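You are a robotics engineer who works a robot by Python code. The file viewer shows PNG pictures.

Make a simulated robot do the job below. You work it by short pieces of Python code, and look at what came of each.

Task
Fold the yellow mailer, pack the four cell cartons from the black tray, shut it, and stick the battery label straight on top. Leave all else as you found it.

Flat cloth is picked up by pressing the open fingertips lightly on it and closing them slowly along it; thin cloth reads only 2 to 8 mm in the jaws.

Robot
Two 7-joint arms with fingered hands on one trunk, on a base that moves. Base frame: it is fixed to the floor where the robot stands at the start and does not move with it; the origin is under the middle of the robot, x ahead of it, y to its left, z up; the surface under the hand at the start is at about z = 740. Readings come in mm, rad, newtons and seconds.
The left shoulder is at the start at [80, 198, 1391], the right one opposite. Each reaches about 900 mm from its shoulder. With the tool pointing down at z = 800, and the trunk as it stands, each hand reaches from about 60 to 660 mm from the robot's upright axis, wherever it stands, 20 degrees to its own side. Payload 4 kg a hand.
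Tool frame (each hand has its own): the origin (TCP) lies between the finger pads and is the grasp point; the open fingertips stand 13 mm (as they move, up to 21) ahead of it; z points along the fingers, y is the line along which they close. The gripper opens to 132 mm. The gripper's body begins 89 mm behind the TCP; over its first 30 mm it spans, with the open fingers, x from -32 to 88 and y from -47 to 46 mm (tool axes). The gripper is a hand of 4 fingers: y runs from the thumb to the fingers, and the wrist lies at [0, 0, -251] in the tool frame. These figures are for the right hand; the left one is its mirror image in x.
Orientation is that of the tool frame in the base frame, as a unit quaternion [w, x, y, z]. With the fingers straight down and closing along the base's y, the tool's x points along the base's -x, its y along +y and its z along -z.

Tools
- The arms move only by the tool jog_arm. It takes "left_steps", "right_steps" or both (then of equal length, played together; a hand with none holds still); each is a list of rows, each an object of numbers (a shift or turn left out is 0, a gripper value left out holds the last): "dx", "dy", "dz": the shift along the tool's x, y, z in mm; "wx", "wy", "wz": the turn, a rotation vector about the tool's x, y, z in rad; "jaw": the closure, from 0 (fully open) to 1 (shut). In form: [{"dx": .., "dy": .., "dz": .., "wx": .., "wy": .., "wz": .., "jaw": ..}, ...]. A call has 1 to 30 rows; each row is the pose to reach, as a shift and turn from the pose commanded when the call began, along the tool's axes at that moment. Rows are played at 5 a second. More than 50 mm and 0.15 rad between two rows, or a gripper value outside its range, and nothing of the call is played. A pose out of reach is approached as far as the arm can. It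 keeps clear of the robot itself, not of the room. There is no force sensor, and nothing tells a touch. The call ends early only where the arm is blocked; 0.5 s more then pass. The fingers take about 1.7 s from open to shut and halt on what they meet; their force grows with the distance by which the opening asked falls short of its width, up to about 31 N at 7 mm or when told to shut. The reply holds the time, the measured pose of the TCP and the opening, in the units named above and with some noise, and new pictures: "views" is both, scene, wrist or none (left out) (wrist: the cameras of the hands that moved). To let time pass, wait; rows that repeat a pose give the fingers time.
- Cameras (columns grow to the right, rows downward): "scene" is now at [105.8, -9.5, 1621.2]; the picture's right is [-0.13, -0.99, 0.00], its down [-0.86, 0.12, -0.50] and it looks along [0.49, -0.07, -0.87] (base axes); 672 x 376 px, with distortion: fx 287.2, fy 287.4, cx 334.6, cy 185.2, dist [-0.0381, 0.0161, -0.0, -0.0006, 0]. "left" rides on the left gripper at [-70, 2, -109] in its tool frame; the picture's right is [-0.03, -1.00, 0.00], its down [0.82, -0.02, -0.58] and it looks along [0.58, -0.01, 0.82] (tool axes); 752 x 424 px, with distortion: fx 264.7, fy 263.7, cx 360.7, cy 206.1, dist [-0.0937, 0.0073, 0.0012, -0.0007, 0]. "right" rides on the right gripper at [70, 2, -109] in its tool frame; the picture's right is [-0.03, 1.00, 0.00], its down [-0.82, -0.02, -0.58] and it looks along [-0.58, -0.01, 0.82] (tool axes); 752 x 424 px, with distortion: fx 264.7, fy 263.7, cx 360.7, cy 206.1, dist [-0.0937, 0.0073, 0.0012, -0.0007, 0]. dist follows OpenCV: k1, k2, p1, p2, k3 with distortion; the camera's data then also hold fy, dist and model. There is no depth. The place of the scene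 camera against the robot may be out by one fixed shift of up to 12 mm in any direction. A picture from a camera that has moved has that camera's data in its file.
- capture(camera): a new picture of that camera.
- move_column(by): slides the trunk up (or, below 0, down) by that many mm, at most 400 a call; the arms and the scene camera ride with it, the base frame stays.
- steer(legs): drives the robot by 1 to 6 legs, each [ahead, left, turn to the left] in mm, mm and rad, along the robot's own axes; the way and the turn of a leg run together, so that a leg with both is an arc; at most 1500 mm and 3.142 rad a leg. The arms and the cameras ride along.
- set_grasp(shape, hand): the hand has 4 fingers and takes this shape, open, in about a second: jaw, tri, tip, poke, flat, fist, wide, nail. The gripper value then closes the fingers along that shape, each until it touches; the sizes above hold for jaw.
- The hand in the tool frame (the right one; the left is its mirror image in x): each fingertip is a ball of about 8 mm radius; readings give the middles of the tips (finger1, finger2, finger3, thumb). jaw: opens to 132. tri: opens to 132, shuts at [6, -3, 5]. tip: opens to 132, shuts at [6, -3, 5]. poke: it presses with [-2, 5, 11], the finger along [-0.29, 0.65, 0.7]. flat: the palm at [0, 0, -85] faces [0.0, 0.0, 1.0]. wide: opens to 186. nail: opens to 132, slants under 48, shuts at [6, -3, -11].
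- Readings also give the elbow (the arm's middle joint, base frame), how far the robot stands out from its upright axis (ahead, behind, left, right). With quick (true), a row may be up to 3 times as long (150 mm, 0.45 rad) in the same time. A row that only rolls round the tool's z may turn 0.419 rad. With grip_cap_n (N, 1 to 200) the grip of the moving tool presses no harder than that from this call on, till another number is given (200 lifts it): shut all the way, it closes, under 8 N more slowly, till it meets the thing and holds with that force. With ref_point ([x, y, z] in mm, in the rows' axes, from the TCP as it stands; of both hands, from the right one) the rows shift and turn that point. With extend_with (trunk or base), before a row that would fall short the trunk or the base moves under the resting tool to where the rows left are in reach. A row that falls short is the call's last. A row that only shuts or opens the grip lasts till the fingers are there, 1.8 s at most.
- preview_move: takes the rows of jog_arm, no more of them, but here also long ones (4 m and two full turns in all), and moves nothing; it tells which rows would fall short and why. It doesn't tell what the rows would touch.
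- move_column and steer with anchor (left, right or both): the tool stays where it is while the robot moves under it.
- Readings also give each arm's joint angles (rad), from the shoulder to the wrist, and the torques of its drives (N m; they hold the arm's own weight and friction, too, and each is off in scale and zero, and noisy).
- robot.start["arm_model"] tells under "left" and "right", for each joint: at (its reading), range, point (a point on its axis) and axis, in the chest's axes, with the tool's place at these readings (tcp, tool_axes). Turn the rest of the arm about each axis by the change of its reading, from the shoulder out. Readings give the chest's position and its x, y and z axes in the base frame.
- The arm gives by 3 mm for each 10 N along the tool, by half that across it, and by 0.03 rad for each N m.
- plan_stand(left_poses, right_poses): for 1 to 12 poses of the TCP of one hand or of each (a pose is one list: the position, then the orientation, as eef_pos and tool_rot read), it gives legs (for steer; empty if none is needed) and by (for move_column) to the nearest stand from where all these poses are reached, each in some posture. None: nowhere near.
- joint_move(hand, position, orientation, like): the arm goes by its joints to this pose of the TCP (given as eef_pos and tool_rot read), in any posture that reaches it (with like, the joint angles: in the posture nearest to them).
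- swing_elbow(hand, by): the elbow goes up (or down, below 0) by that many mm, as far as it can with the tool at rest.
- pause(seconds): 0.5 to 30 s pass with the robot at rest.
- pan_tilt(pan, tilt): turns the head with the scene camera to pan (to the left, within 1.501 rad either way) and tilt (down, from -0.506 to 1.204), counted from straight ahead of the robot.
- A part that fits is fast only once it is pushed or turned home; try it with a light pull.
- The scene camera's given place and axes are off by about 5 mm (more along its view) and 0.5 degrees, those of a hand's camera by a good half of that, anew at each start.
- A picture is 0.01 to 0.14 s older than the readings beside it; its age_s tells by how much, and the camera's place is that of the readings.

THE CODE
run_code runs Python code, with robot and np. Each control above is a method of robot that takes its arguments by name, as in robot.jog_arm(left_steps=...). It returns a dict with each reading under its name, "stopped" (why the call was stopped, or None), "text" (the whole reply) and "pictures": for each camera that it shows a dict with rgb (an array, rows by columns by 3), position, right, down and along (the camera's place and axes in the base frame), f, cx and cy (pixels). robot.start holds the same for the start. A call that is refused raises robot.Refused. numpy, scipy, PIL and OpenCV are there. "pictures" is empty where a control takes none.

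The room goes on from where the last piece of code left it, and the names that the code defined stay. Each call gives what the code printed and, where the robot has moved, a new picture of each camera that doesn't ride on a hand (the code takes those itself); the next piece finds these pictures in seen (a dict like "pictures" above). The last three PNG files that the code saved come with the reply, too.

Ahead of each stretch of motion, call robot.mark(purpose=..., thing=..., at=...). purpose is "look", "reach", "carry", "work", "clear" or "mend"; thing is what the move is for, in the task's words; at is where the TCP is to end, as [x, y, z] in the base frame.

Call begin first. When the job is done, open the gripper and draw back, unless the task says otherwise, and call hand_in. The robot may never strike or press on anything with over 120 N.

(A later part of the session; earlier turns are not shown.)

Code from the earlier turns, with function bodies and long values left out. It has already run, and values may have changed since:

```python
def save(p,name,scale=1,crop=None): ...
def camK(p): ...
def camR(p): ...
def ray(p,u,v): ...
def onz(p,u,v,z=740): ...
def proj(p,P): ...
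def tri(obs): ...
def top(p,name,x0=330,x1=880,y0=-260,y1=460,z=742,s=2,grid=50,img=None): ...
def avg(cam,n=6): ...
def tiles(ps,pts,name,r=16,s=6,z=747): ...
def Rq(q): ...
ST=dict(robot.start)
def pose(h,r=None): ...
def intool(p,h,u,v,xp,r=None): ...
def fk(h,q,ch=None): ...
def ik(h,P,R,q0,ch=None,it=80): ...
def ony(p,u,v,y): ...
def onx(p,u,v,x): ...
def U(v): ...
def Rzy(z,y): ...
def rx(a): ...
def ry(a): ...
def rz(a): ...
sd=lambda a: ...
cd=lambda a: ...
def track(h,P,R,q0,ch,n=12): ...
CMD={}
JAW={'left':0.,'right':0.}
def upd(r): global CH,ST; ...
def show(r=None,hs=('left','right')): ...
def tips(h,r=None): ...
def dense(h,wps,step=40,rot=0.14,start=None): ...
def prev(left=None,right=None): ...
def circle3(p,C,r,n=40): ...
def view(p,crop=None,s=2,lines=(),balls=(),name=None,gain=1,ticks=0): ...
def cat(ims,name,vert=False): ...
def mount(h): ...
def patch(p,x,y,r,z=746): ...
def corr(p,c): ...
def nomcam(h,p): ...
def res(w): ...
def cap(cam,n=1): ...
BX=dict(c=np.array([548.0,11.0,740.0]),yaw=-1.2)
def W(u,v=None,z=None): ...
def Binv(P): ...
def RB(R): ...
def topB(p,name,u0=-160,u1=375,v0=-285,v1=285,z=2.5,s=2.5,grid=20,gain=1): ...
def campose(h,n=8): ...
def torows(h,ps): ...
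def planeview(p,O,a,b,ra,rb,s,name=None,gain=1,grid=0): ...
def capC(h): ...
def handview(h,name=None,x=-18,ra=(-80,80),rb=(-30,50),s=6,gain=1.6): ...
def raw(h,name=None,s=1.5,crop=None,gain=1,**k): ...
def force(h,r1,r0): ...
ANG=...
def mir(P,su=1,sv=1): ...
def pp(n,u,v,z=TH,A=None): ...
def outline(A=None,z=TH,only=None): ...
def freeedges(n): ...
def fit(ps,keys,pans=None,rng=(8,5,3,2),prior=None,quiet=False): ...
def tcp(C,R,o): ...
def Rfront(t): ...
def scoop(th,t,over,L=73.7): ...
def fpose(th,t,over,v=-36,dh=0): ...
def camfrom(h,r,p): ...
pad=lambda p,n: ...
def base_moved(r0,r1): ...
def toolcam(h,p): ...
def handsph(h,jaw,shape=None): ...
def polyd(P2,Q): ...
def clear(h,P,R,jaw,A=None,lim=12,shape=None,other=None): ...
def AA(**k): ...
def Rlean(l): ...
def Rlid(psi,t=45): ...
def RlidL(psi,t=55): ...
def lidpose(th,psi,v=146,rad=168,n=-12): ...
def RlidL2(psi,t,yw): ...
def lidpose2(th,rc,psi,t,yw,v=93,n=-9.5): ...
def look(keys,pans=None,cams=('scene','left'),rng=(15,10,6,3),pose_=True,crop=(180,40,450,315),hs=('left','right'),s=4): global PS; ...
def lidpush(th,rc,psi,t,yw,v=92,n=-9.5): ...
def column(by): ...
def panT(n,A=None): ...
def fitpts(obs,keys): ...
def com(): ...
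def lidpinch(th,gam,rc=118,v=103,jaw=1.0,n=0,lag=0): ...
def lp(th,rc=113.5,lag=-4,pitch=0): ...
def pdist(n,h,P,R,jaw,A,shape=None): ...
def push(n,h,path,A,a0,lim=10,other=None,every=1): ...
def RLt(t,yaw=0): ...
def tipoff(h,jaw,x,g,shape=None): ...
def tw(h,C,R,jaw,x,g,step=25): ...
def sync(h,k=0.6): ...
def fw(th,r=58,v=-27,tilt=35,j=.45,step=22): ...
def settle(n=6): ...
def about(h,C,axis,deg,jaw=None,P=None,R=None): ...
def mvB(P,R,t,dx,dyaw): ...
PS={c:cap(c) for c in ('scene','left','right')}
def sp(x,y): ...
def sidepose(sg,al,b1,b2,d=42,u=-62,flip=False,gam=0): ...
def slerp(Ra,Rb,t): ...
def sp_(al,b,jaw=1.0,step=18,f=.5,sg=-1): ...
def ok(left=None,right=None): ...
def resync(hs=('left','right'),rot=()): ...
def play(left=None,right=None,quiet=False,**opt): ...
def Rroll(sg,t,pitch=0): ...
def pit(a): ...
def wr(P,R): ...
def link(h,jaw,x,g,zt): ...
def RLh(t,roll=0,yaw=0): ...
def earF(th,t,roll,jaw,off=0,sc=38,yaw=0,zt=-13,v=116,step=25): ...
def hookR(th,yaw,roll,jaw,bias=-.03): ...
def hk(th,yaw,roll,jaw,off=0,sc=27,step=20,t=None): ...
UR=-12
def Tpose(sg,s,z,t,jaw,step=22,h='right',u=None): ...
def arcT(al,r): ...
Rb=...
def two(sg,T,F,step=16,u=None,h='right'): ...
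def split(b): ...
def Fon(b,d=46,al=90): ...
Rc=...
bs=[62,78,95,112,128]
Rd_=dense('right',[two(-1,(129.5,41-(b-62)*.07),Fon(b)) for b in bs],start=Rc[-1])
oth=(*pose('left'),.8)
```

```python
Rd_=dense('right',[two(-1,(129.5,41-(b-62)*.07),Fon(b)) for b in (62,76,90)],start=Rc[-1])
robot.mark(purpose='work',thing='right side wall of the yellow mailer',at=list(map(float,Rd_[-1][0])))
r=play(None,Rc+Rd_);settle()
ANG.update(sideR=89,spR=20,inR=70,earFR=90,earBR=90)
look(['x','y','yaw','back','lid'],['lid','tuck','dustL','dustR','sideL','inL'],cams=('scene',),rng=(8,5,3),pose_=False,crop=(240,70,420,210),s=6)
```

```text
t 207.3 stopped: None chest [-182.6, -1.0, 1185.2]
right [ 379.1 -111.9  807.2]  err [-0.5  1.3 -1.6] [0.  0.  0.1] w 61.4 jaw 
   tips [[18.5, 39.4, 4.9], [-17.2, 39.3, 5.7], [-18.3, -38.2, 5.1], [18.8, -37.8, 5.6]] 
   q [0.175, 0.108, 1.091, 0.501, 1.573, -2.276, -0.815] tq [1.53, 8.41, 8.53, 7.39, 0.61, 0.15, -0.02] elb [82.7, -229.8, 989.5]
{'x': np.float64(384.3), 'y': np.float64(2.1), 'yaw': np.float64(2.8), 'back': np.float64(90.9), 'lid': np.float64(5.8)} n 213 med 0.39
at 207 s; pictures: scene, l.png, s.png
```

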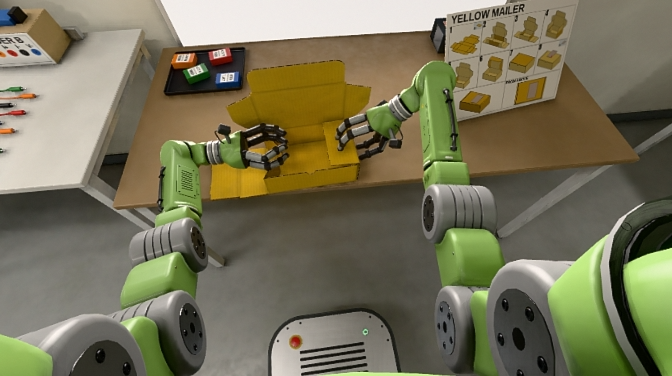

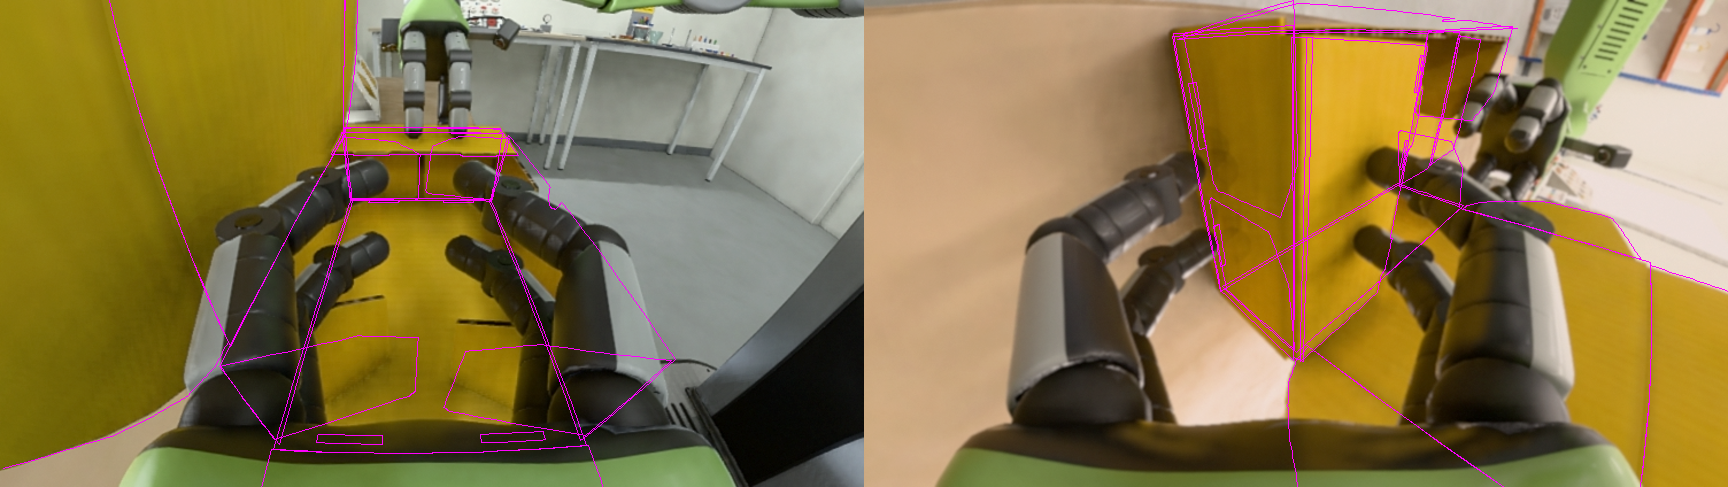

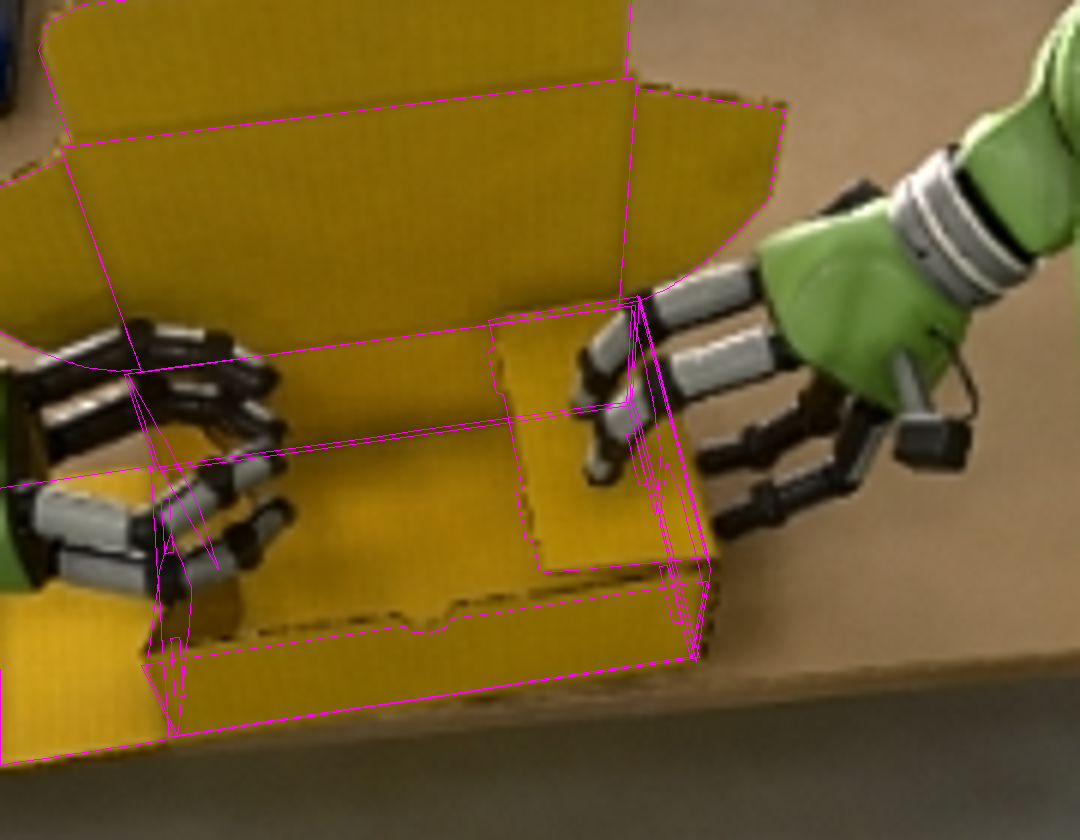

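```python
ANG.update(front=89,earFL=100,earBL=120)
look(None,pose_=False)
show()
print('R tips B',Binv(tips('right')).round(1)); print('L tips B',Binv(tips('left')).round(1))
print('CMD',{h:(Binv(CMD[h][0]).round(1),JAW[h]) for h in CMD})
print(UR)
```

```text
t 207.3 stopped: None chest [-182.6, -1.0, 1185.2]
left [387.4  65.5 832.3]  err [4.  0.3 2.8] [0.8 0.  0.1] w 26.1 jaw 
   tips [[-18.2, 20.5, 5.3], [18.2, 20.9, 5.4], [18.1, -21.5, 4.9], [-19.3, -20.8, 4.9]] 
   q [0.241, 0.335, 0.513, 0.503, 2.283, -2.204, 0.531] tq [-0.88, 7.79, 5.72, 2.32, -1.84, -0.96, -0.03] elb [91.7, 243.7, 941.2]
right [ 379.1 -111.9  807.2]  err [-0.5  1.3 -1.6] [0.  0.  0.1] w 61.4 jaw 
   tips [[18.5, 39.4, 4.9], [-17.2, 39.3, 5.7], [-18.3, -38.2, 5.1], [18.8, -37.8, 5.6]] 
   q [0.175, 0.108, 1.091, 0.501, 1.573, -2.276, -0.815] tq [1.53, 8.41, 8.53, 7.39, 0.61, 0.15, -0.02] elb [82.7, -229.8, 989.5]
R tips B [[ -29.1  -81.2   90.2]
 [   6.6  -80.9   89.5]
 [   7.4 -138.5   37.6]
 [ -29.7 -137.7   37.6]]
L tips B [[ 26.4  57.3 110.7]
 [ 27.4  58.   74.4]
 [-15.   58.8  73.7]
 [-15.   57.9 111.1]]
CMD {'left': (array([ 2.2, 63. , 89.5]), 0.8), 'right': (array([ -10.4, -115. ,   68.8]), np.float64(0.5359801425280286))}
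-12
at 207 s; pictures: l.png, s.png
```

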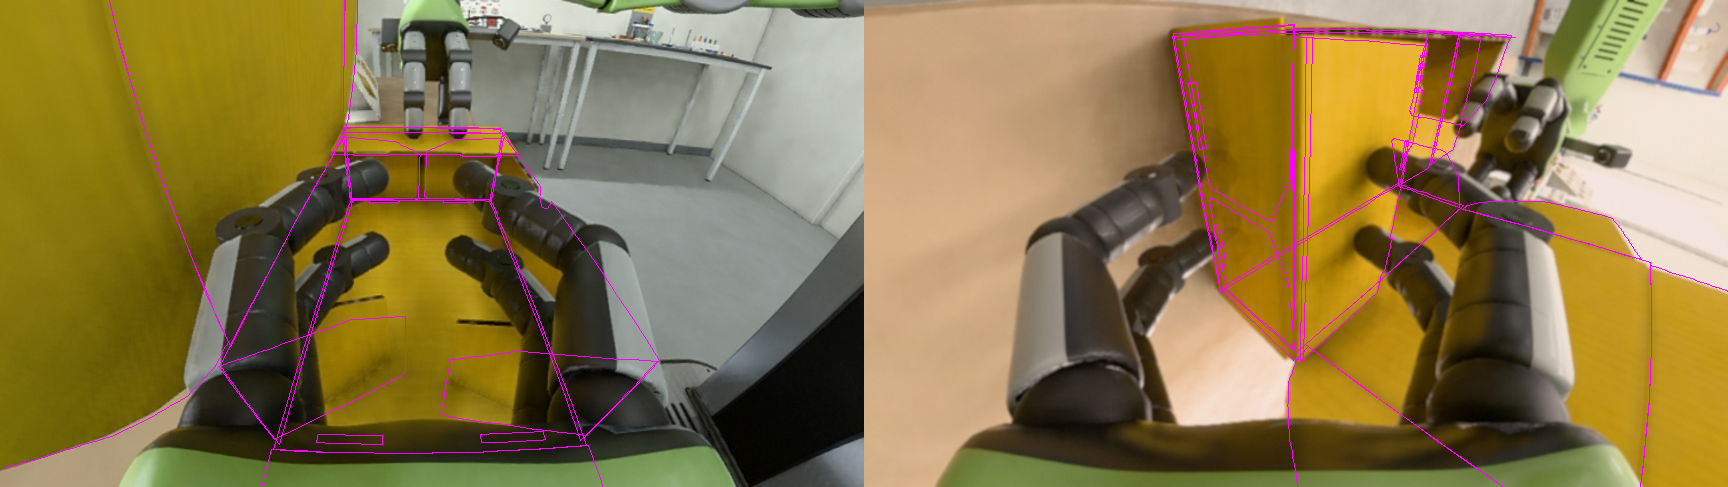

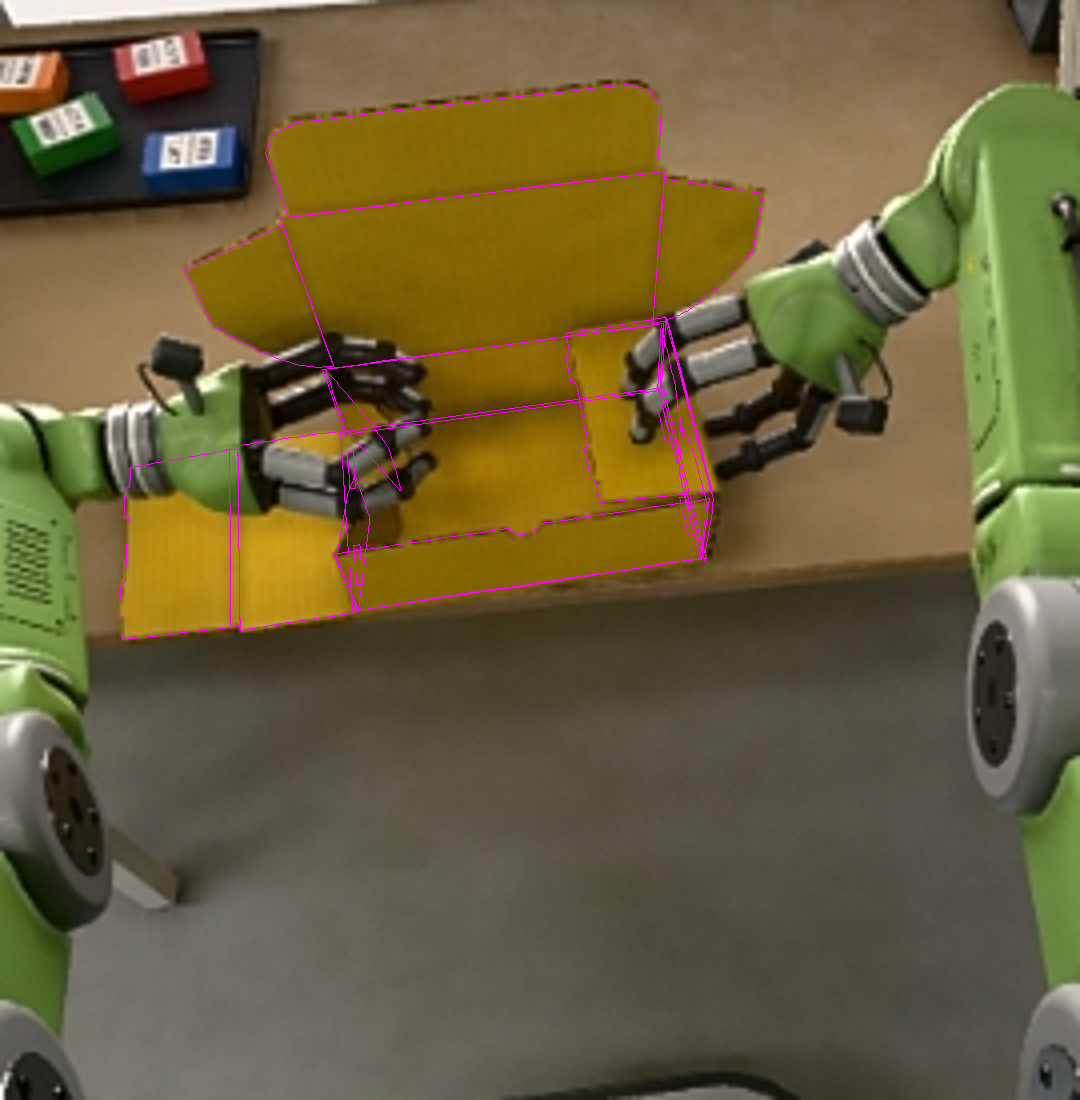

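```python
UR=-11
bs=(100,112,125,138,150,162,172,180)
ds=(38,39,40,41,42,43,44,45)
Ts=((134,38),(131,37),(130,36),(130,35),(130,34),(130,34),(130,33),(130,33))
wps=[two(-1,T,Fon(b,d)) for b,d,T in zip(bs,ds,Ts)]
oth=(CMD['left'][0],CMD['left'][1],JAW['left'])
for b,d,w in zip(bs,ds,wps):
    b1,b2=split(b);A=AA(sideR=90,spR=b1,inR=b2)
    print(b,np.round(Fon(b,d),1),Binv(w[0]).round(0),'tilt',np.degrees(np.arccos(-w[1][2,2])).round(0),'jaw',round(w[2],2),clear('right',w[0],w[1],w[2],A,6,other=oth))
Rr=dense('right',wps);print(len(Rr));r=prev(None,Rr)
```

```text
100 [79.2 84.3] [ -11. -110.   65.] tilt 40.0 jaw 0.58 ['sideR:T+d(out) 4', 'inR:F-d(out) 0']
112 [78.2 75.6] [ -11. -108.   60.] tilt 36.0 jaw 0.63 ['earBR:T-d(out) 4', 'earFR:T+d(out) 4', 'sideR:T+d(out) 1', 'inR:F-d(out) 0']
125 [79.5 66.1] [ -11. -107.   55.] tilt 31.0 jaw 0.68 ['earBR:T-d(out) 3', 'earFR:T+d(out) 3', 'sideR:T-d(out) 0', 'inR:F-d(out) 0']
138 [82.2 56.6] [ -11. -108.   50.] tilt 24.0 jaw 0.72 ['earBR:T-d(out) 3', 'earFR:T+d(out) 3', 'sideR:T-d(out) 0', 'inR:F-d(out) 0']
150 [86.6 48.2] [ -11. -110.   46.] tilt 18.0 jaw 0.78 ['earBR:T-d(out) 3', 'earFR:T+d(out) 3', 'sideR:T-d(out) 0', 'inR:F-d(out) 0']
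162 [92.8 40.8] [ -11. -112.   42.] tilt 10.0 jaw 0.83 ['earBR:T-d(out) 3', 'earFR:T+d(out) 3', 'sideR:T-d(out) 0', 'inR:F+d(out) 0']
172 [99.2 35.5] [ -11. -115.   39.] tilt 5.0 jaw 0.89 ['earBR:T-d(out) 3', 'earFR:T+d(out) 3', 'sideR:T-d(out) 0', 'inR:F-d(out) 0']
180 [105.   31.9] [ -11. -117.   37.] tilt 2.0 jaw 0.93 ['tuck:wristhousing(in) -2', 'earBR:F-d(in) 3', 'earBR:T-d(out) 3', 'earFR:F+d(in) 3', 'earFR:T+d(out) 3', 'sideR:T-d(out) 0', 'inR:F-d(out) 0']
8
every row is in reach
right fingertips at the last pose, as now bent (base frame): [[359.0, -77.0, 770.0], [395.0, -76.0, 770.0], [399.0, -153.0, 773.0], [362.0, -155.0, 772.0]]
at 207 s; pictures: scene
```

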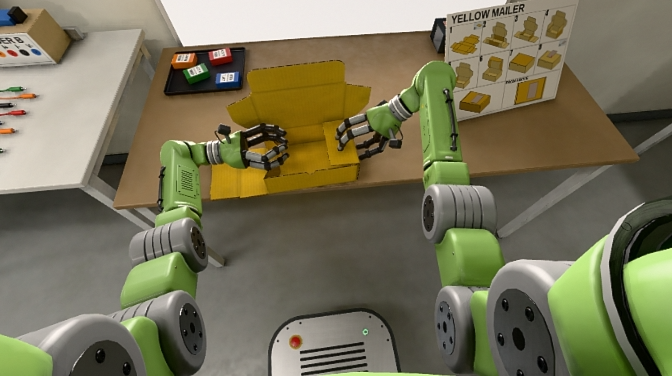

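```python
robot.mark(purpose='work',thing='right side flap of the yellow mailer',at=[float(x) for x in wps[-1][0]])
r0=ST
Rr=dense('right',wps[:6]);ok(None,Rr);r=play(None,Rr+[Rr[-1]])
print('F',force('right',r,r0).round(1),force('left',r,r0).round(1))
settle();b1,b2=split(162);ANG.update(spR=b1,inR=b2,sideR=90)
look(None,pose_=['front','inL','sideL'])
print('R tips B',Binv(tips('right')).round(1))
```

```text
every row is in reach
right fingertips at the last pose, as now bent (base frame): [[359.0, -71.0, 784.0], [395.0, -71.0, 783.0], [399.0, -146.0, 770.0], [362.0, -148.0, 769.0]]
t 209.3 stopped: None chest [-182.8, -1.0, 1185.2]
right [ 377.5 -109.7  782.5]  err [-1.3  0.8  0.2] [ 0.1 -0.  -0.1] w 26.0 jaw 
   tips [[17.8, 16.3, 2.5], [-18.6, 16.8, 2.8], [-18.7, -16.4, 2.3], [19.7, -16.3, 2.0]] 
   q [-0.087, 0.065, 1.127, 0.635, 1.018, -2.285, -0.653] tq [0.74, 7.39, 8.55, 7.48, 0.14, -0.03, 0.0] elb [73.7, -182.4, 987.3]
F [ 1.5  0.3 -0. ] [-0.7 -0.2  0.2]
{'x': np.float64(381.8), 'y': np.float64(1.8), 'yaw': np.float64(2.1)} n 86 med 0.41
R tips B [[ -26.5  -95.    43. ]
 [   9.9  -94.    42.8]
 [  10.4 -126.8   37.3]
 [ -28.  -127.2   37.6]]
at 210 s; pictures: scene, l.png, s.png
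```

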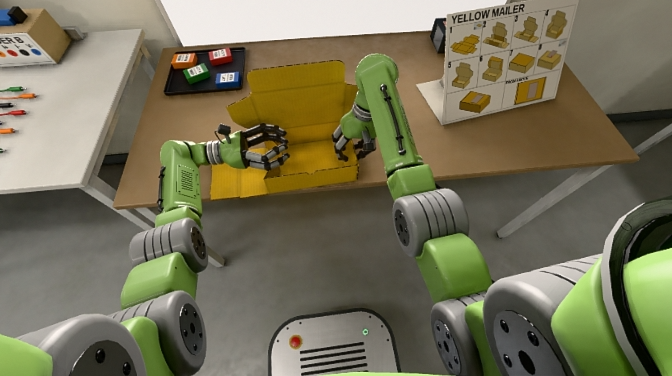

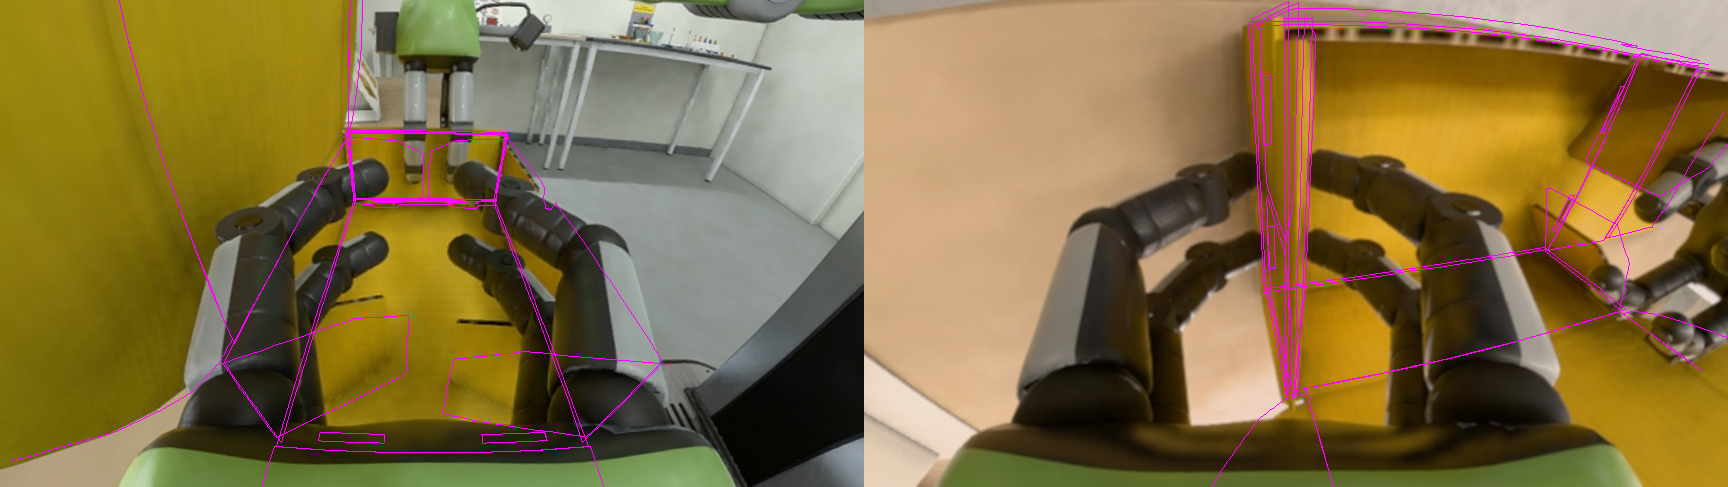

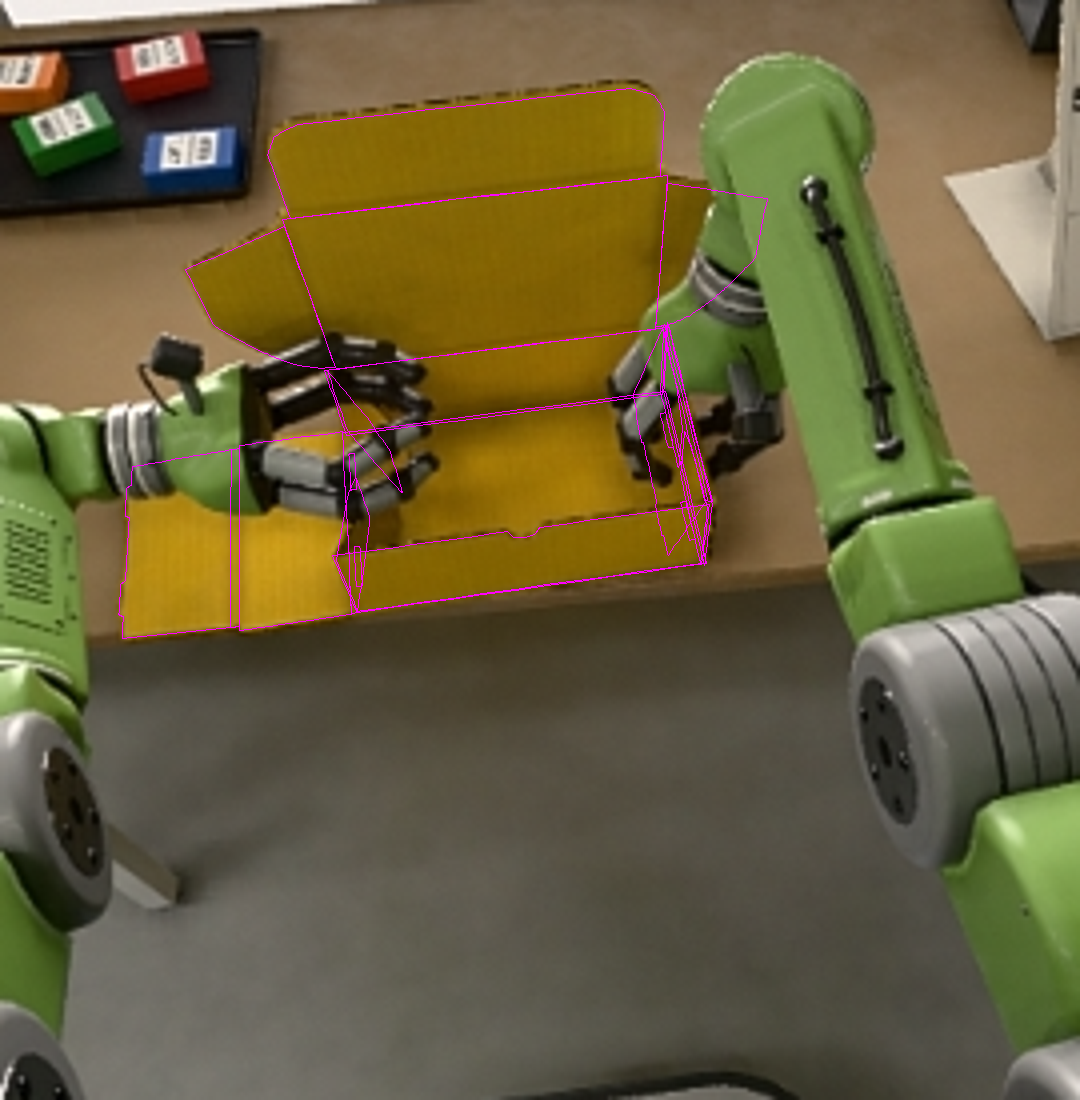

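```python
BX['c']=np.array([383.5,2,740.]);BX['yaw']=2.6
cat([view(PS['right'],(290,0,470,380),3,gain=1.3),view(PS['left'],(280,90,480,210),5,gain=1.5)],'l.png')
```

```text
at 210 s; pictures: l.png
```

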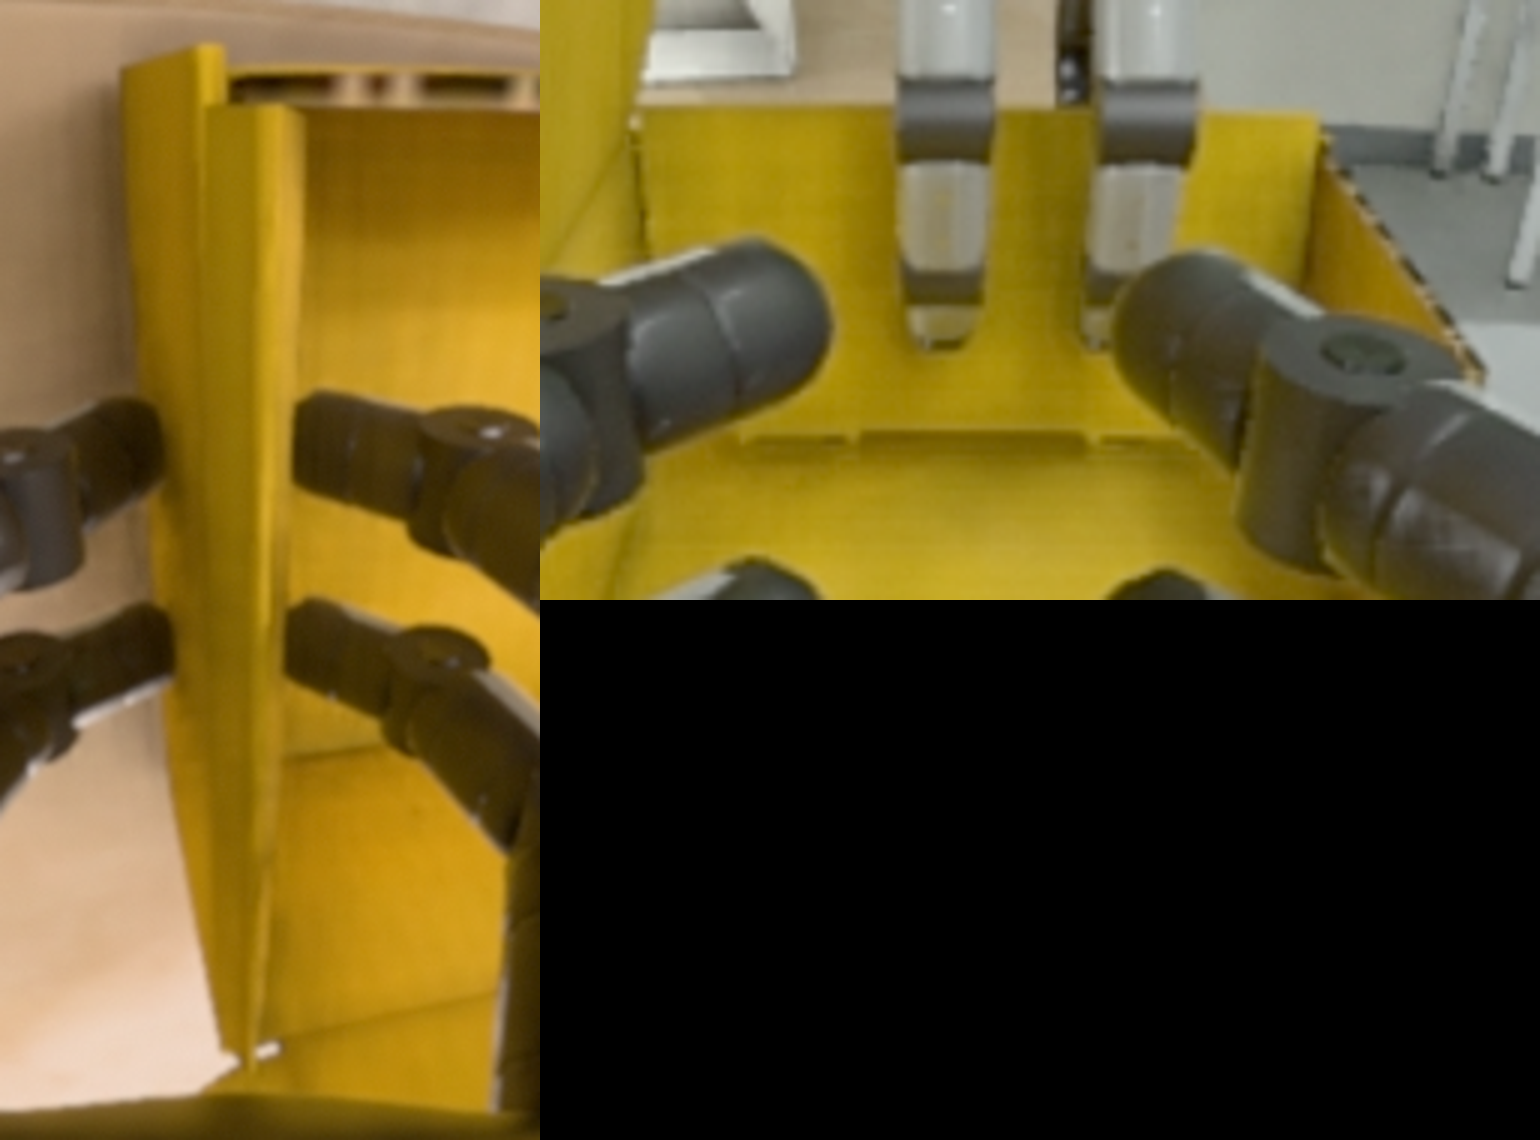

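```python
print(Rroll(-1,0,6)[:,2],Rroll(-1,0,-6)[:,2])
pt=6 if Rroll(-1,0,6)[0,2]>0 else -6
oth=(CMD['left'][0],CMD['left'][1],JAW['left'])
wps=[(W(-11,-114,40),Rroll(-1,6,pt*.6),.9),(W(-11,-117,37),Rroll(-1,3,pt),1.0)]
for w in wps: print(clear('right',*w,AA(sideR=90,spR=85,inR=92),8,other=oth))
robot.mark(purpose='work',thing='right inner wall of the yellow mailer',at=[float(x) for x in wps[-1][0]])
Rr=dense('right',wps);ok(None,Rr);r0=ST;r=play(None,Rr+[Rr[-1]]*2)
print('F',force('right',r,r0).round(1),force('left',r,r0).round(1));print(r['text'][-600:])
settle();PS={c:cap(c) for c in ('scene','left','right')}
cat([view(PS['right'],(290,0,470,380),3,gain=1.3),view(PS['left'],(280,90,480,210),5,gain=1.5)],'l.png')
print('R tips B',Binv(tips('right')).round(1))
```

```text
[ 0.104  0.005 -0.995] [-0.104 -0.005 -0.995]
['earBR:T-d(out) 1', 'earFR:T+d(out) 1', 'sideR:T-d(out) -2', 'inR:F+d(out) 4', 'inR:T-d(in) 6']
['earBR:F-d(in) -0', 'earBR:T-d(out) -2', 'earFR:F+d(in) -0', 'earFR:T+d(out) -2', 'sideR:F+d(in) 2', 'sideR:T+d(out) -5', 'inR:F+d(out) -6', 'inR:T-d(in) 3']
every row is in reach
right fingertips at the last pose, as now bent (base frame): [[359.0, -101.0, 772.0], [395.0, -100.0, 776.0], [397.0, -130.0, 775.0], [361.0, -131.0, 771.0]]
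t 211.5 stopped: None chest [-182.7, -0.5, 1185.2]
right [ 376.7 -114.6  777.7]  err [-1.1  0.8  0.7] [0.3 0.7 0. ] w 22.8 jaw 
   tips [[17.7, 12.2, 0.7], [-18.1, 11.7, 2.0], [-18.1, -10.1, 1.1], [17.8, -10.8, 0.5]] 
   q [-0.147, -0.037, 1.133, 0.78, 0.833, -2.217, -0.67] tq [1.29, 6.54, 7.73, 6.54, -0.01, -0.19, -0.02] elb [52.7, -174.9, 969.0]
F [-0.2  0.8  2. ] [ 0.7 -0.  -0.2]
7.7, 12.2, 0.7], [-18.1, 11.7, 2.0], [-18.1, -10.1, 1.1], [17.8, -10.8, 0.5]]
right_joint angles: [-0.147, -0.037, 1.133, 0.78, 0.833, -2.217, -0.67]
right_joint torques: [1.29, 6.54, 7.73, 6.54, -0.01, -0.19, -0.02]
right_elbow: [52.7, -174.9, 969.0]
right joints allow a turn about the tool's z of: [3.84, -2.618]
trunk travel left (down, up): [-590.0, 250.0]
robot x, y, heading: [-181.8, -2.7, 0.01]
stands out: [629.0, 275.0, 372.0, 275.0]
chest position: [-182.7, -0.5, 1185.2]
chest axes: [[1.0, 0.0035, -0.0009], [-0.0035, 1.0, -0.0004], [0.0009, 0.0004, 1.0]]
head pan, tilt: [-0.133, 1.049]
R tips B [[ -29.7 -104.    36.1]
 [   6.1 -104.4   38.1]
 [   6.1 -126.2   37.7]
 [ -29.7 -126.9   34.9]]
at 211 s; pictures: scene, l.png
```

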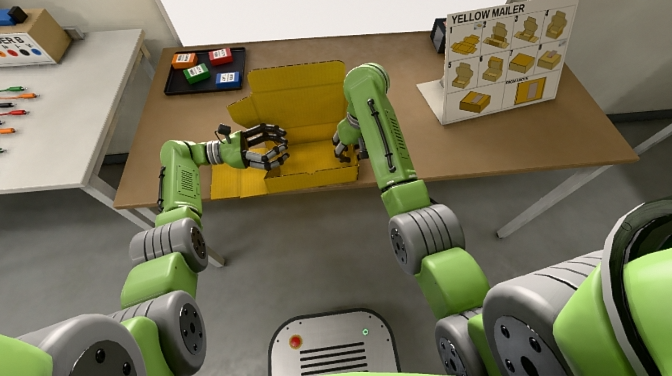

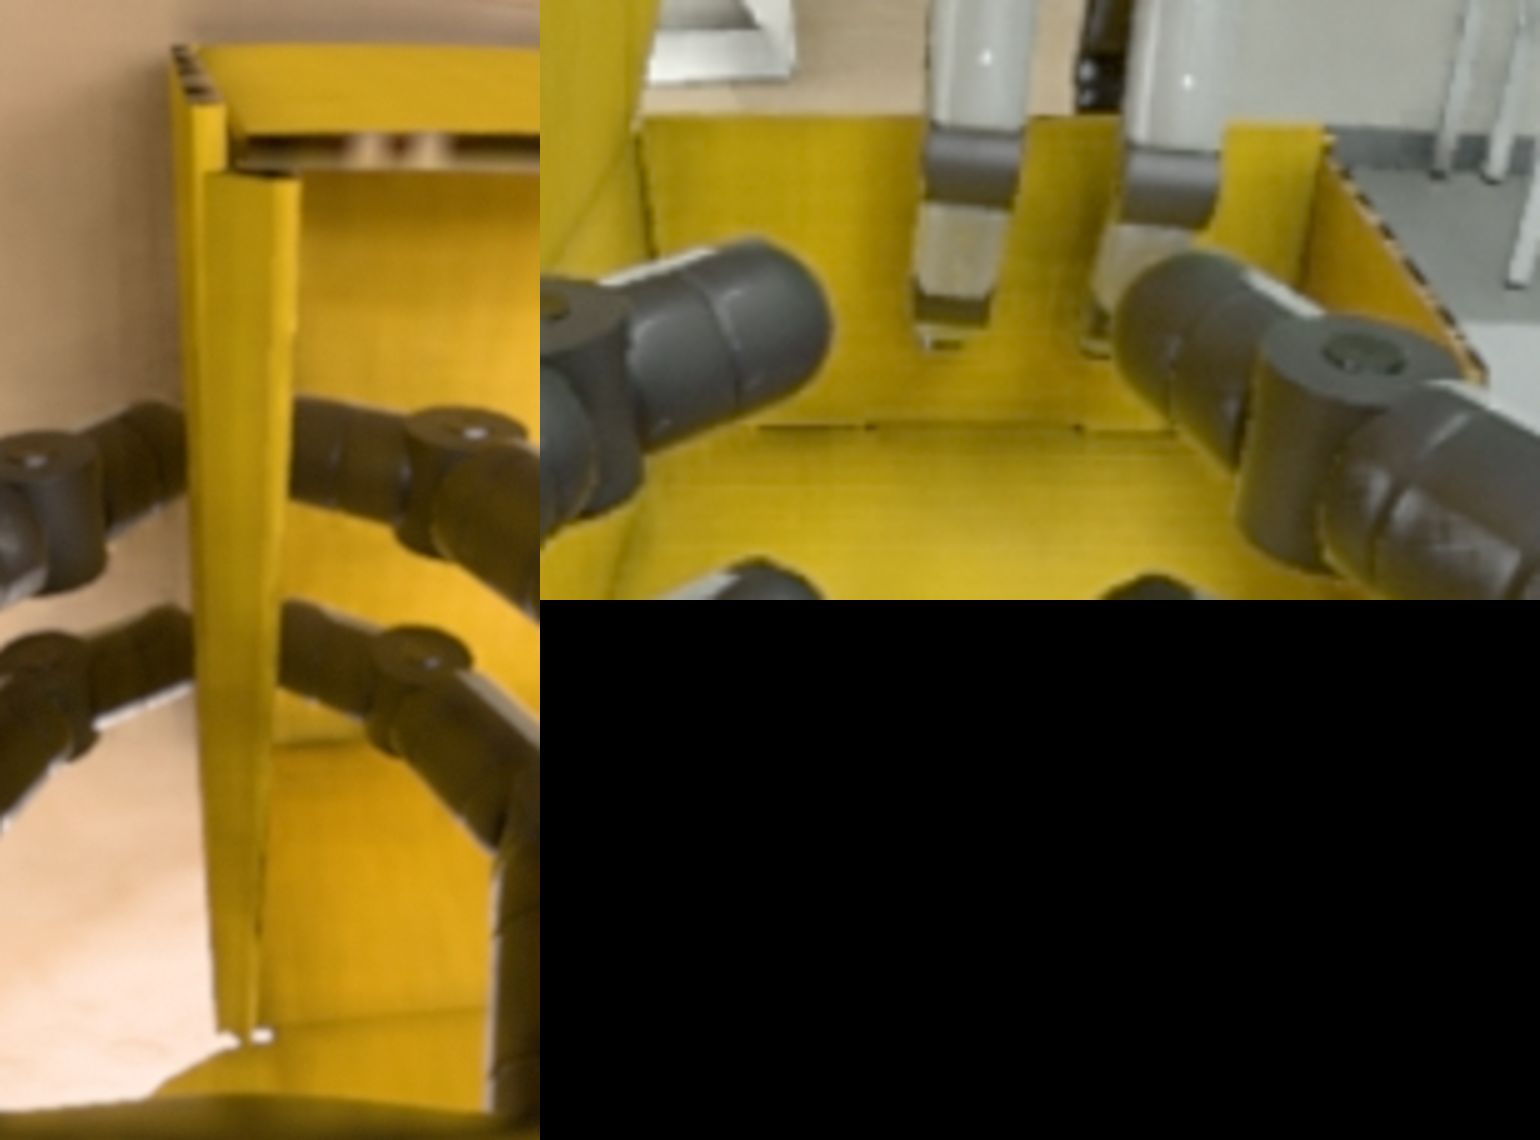

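```python
print(r['text'][:300]);print([k for k in r])
PA=PS
P,R=CMD['right'];robot.mark(purpose='work',thing='tabs of the right inner wall',at=[float(x) for x in P+[0,0,-9]])
Rr=dense('right',[(P+[0,0,-9],Rroll(-1,1,pt),1.0,4)]);ok(None,Rr);r0=ST;r=play(None,Rr+[Rr[-1]])
print('F',force('right',r,r0).round(1),force('left',r,r0).round(1));print(r['text'][:300]);print([k for k in r if k not in r0])
settle();PS={c:cap(c) for c in ('scene','left','right')}
cat([view(PS['right'],(290,0,470,380),3,gain=1.3),cat([view(p['left'],(280,90,480,200),5,gain=1.5) for p in (PA,PS)],None,True)],'l.png')
print('R tips B',Binv(tips('right')).round(1))
```

```text
time_s: 211.5
left_eef_pos: [387.4, 65.8, 832.3]
left_tool_rot: [0.508, 0.499, 0.512, -0.48]
left_gripper_width: 25.6
left_shape: jaw
left_fingertips: [[-18.2, 20.5, 5.3], [18.2, 21.4, 5.6], [18.1, -21.5, 4.9], [-19.3, -20.8, 4.9]]
left_joint angles: [0.241, 0.333, 0.513, 0.504, 2.281, -2.203, 0.534
['stopped', 'text', 'time_s', 'left_eef_pos', 'left_tool_rot', 'left_gripper_width', 'left_shape', 'left_fingertips', 'left_joint angles', 'left_joint torques', 'left_elbow', 'right_eef_pos', 'right_tool_rot', 'right_gripper_width', 'right_shape', 'right_fingertips', 'right_joint angles', 'right_joint torques', 'right_elbow', "right joints allow a turn about the tool's z of", 'trunk travel left (down, up)', 'robot x, y, heading', 'stands out', 'chest position', 'chest axes', 'head pan, tilt', 'pictures']
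every row is in reach
right fingertips at the last pose, as now bent (base frame): [[359.0, -104.0, 764.0], [395.0, -103.0, 767.0], [396.0, -125.0, 768.0], [360.0, -126.0, 765.0]]
t 212.8 stopped: None chest [-184.9, -1.3, 1183.7]
right [ 378.9 -115.3  776.4]  err [1.1 0.1 8.4] [-0.2  0.2  0.2] w 22.8 jaw 
   tips [[17.4, 9.8, -0.1], [-18.3, 9.7, 0.9], [-18.2, -9.4, 0.2], [17.9, -7.0, -0.8]] 
   q [-0.168, -0.028, 1.115, 0.78, 0.784, -2.21, -0.668] tq [0.73, 3.51, 4.13, 1.96, 0.37, 0.14, -0.04] elb [55.8, -171.4, 970.0]
F [-2.2 -1.6  9.7] [-0.1  0.2 -1.2]
time_s: 212.8
left_eef_pos: [385.2, 65.3, 832.8]
left_tool_rot: [0.509, 0.499, 0.511, -0.48]
left_gripper_width: 25.6
left_shape: jaw
left_fingertips: [[-18.2, 20.5, 5.3], [18.2, 21.5, 5.1], [18.1, -21.5, 4.9], [-19.3, -20.8, 4.9]]
left_joint angles: [0.241, 0.34, 0.506, 0.499, 2.281, -2.203, 0.529]
[]
R tips B [[ -27.3 -107.2   34.9]
 [   8.3 -107.2   37.5]
 [   8.3 -126.3   37.9]
 [ -27.8 -124.1   35.3]]
at 213 s; pictures: scene, l.png
```

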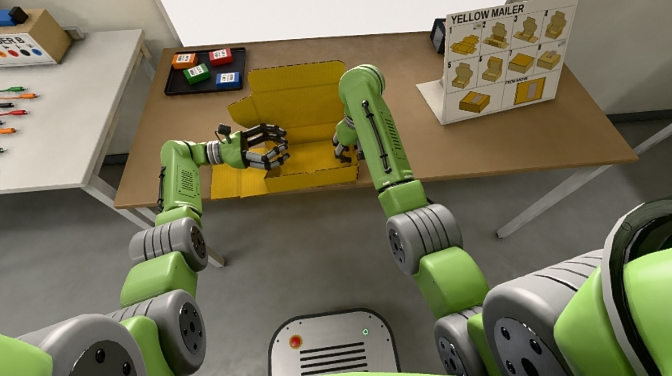

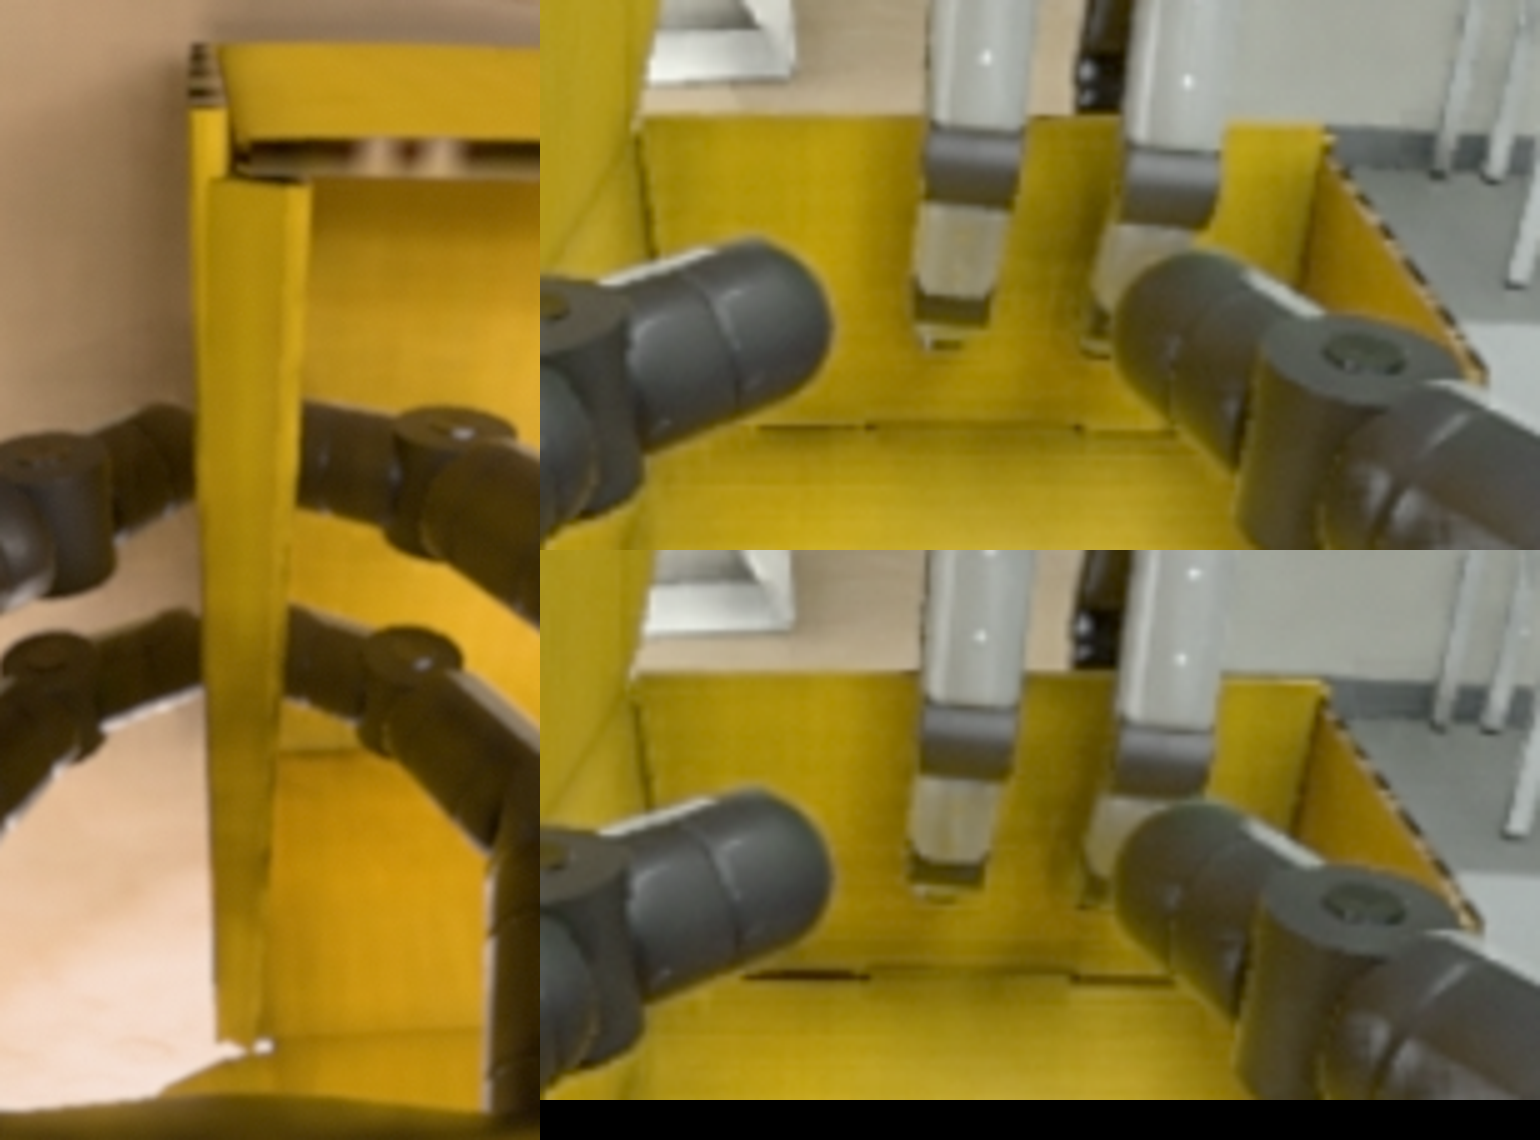

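```python
PA=PS
P,R=CMD['right'];robot.mark(purpose='clear',thing='right wall of the yellow mailer',at=[float(x) for x in P+[0,0,25]])
Rr=dense('right',[(P+[0,0,5],R,.88),(P+[0,0,10],R,.76),(P+[0,0,25],R,.7)]);ok(None,Rr);r0=ST;r=play(None,Rr)
print('F',force('right',r,r0).round(1),force('left',r,r0).round(1))
settle();PS={c:cap(c) for c in ('scene','left','right')}
cat([view(PS['right'],(290,0,470,380),3,gain=1.3),cat([view(p['left'],(280,90,480,200),5,gain=1.5) for p in (PA,PS)],None,True)],'l.png')
print('R tips B',Binv(tips('right')).round(1))
```

```text
every row is in reach
right fingertips at the last pose, as now bent (base frame): [[359.0, -106.0, 790.0], [395.0, -105.0, 793.0], [396.0, -124.0, 794.0], [360.0, -124.0, 791.0]]
t 213.9 stopped: None chest [-181.8, -0.9, 1184.8]
right [ 377.4 -114.3  792.6]  err [-0.4  1.1 -0.4] [-0.1  0.2  0.2] w 32.4 jaw 
   tips [[18.0, 17.4, 1.7], [-18.3, 17.0, 1.6], [-17.8, -15.2, 1.0], [18.1, -14.6, 0.3]] 
   q [-0.169, -0.045, 1.175, 0.777, 0.817, -2.26, -0.634] tq [1.98, 8.08, 9.69, 8.17, -0.04, -0.18, 0.04] elb [54.3, -170.1, 976.5]
F [  2.3   2.4 -13.5] [0.  0.4 1.1]
R tips B [[ -29.2  -98.5   49.4]
 [   6.9  -98.8   53.1]
 [   6.5 -131.    53.2]
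 [ -29.3 -130.6   50.3]]
at 214 s; pictures: scene, l.png
```

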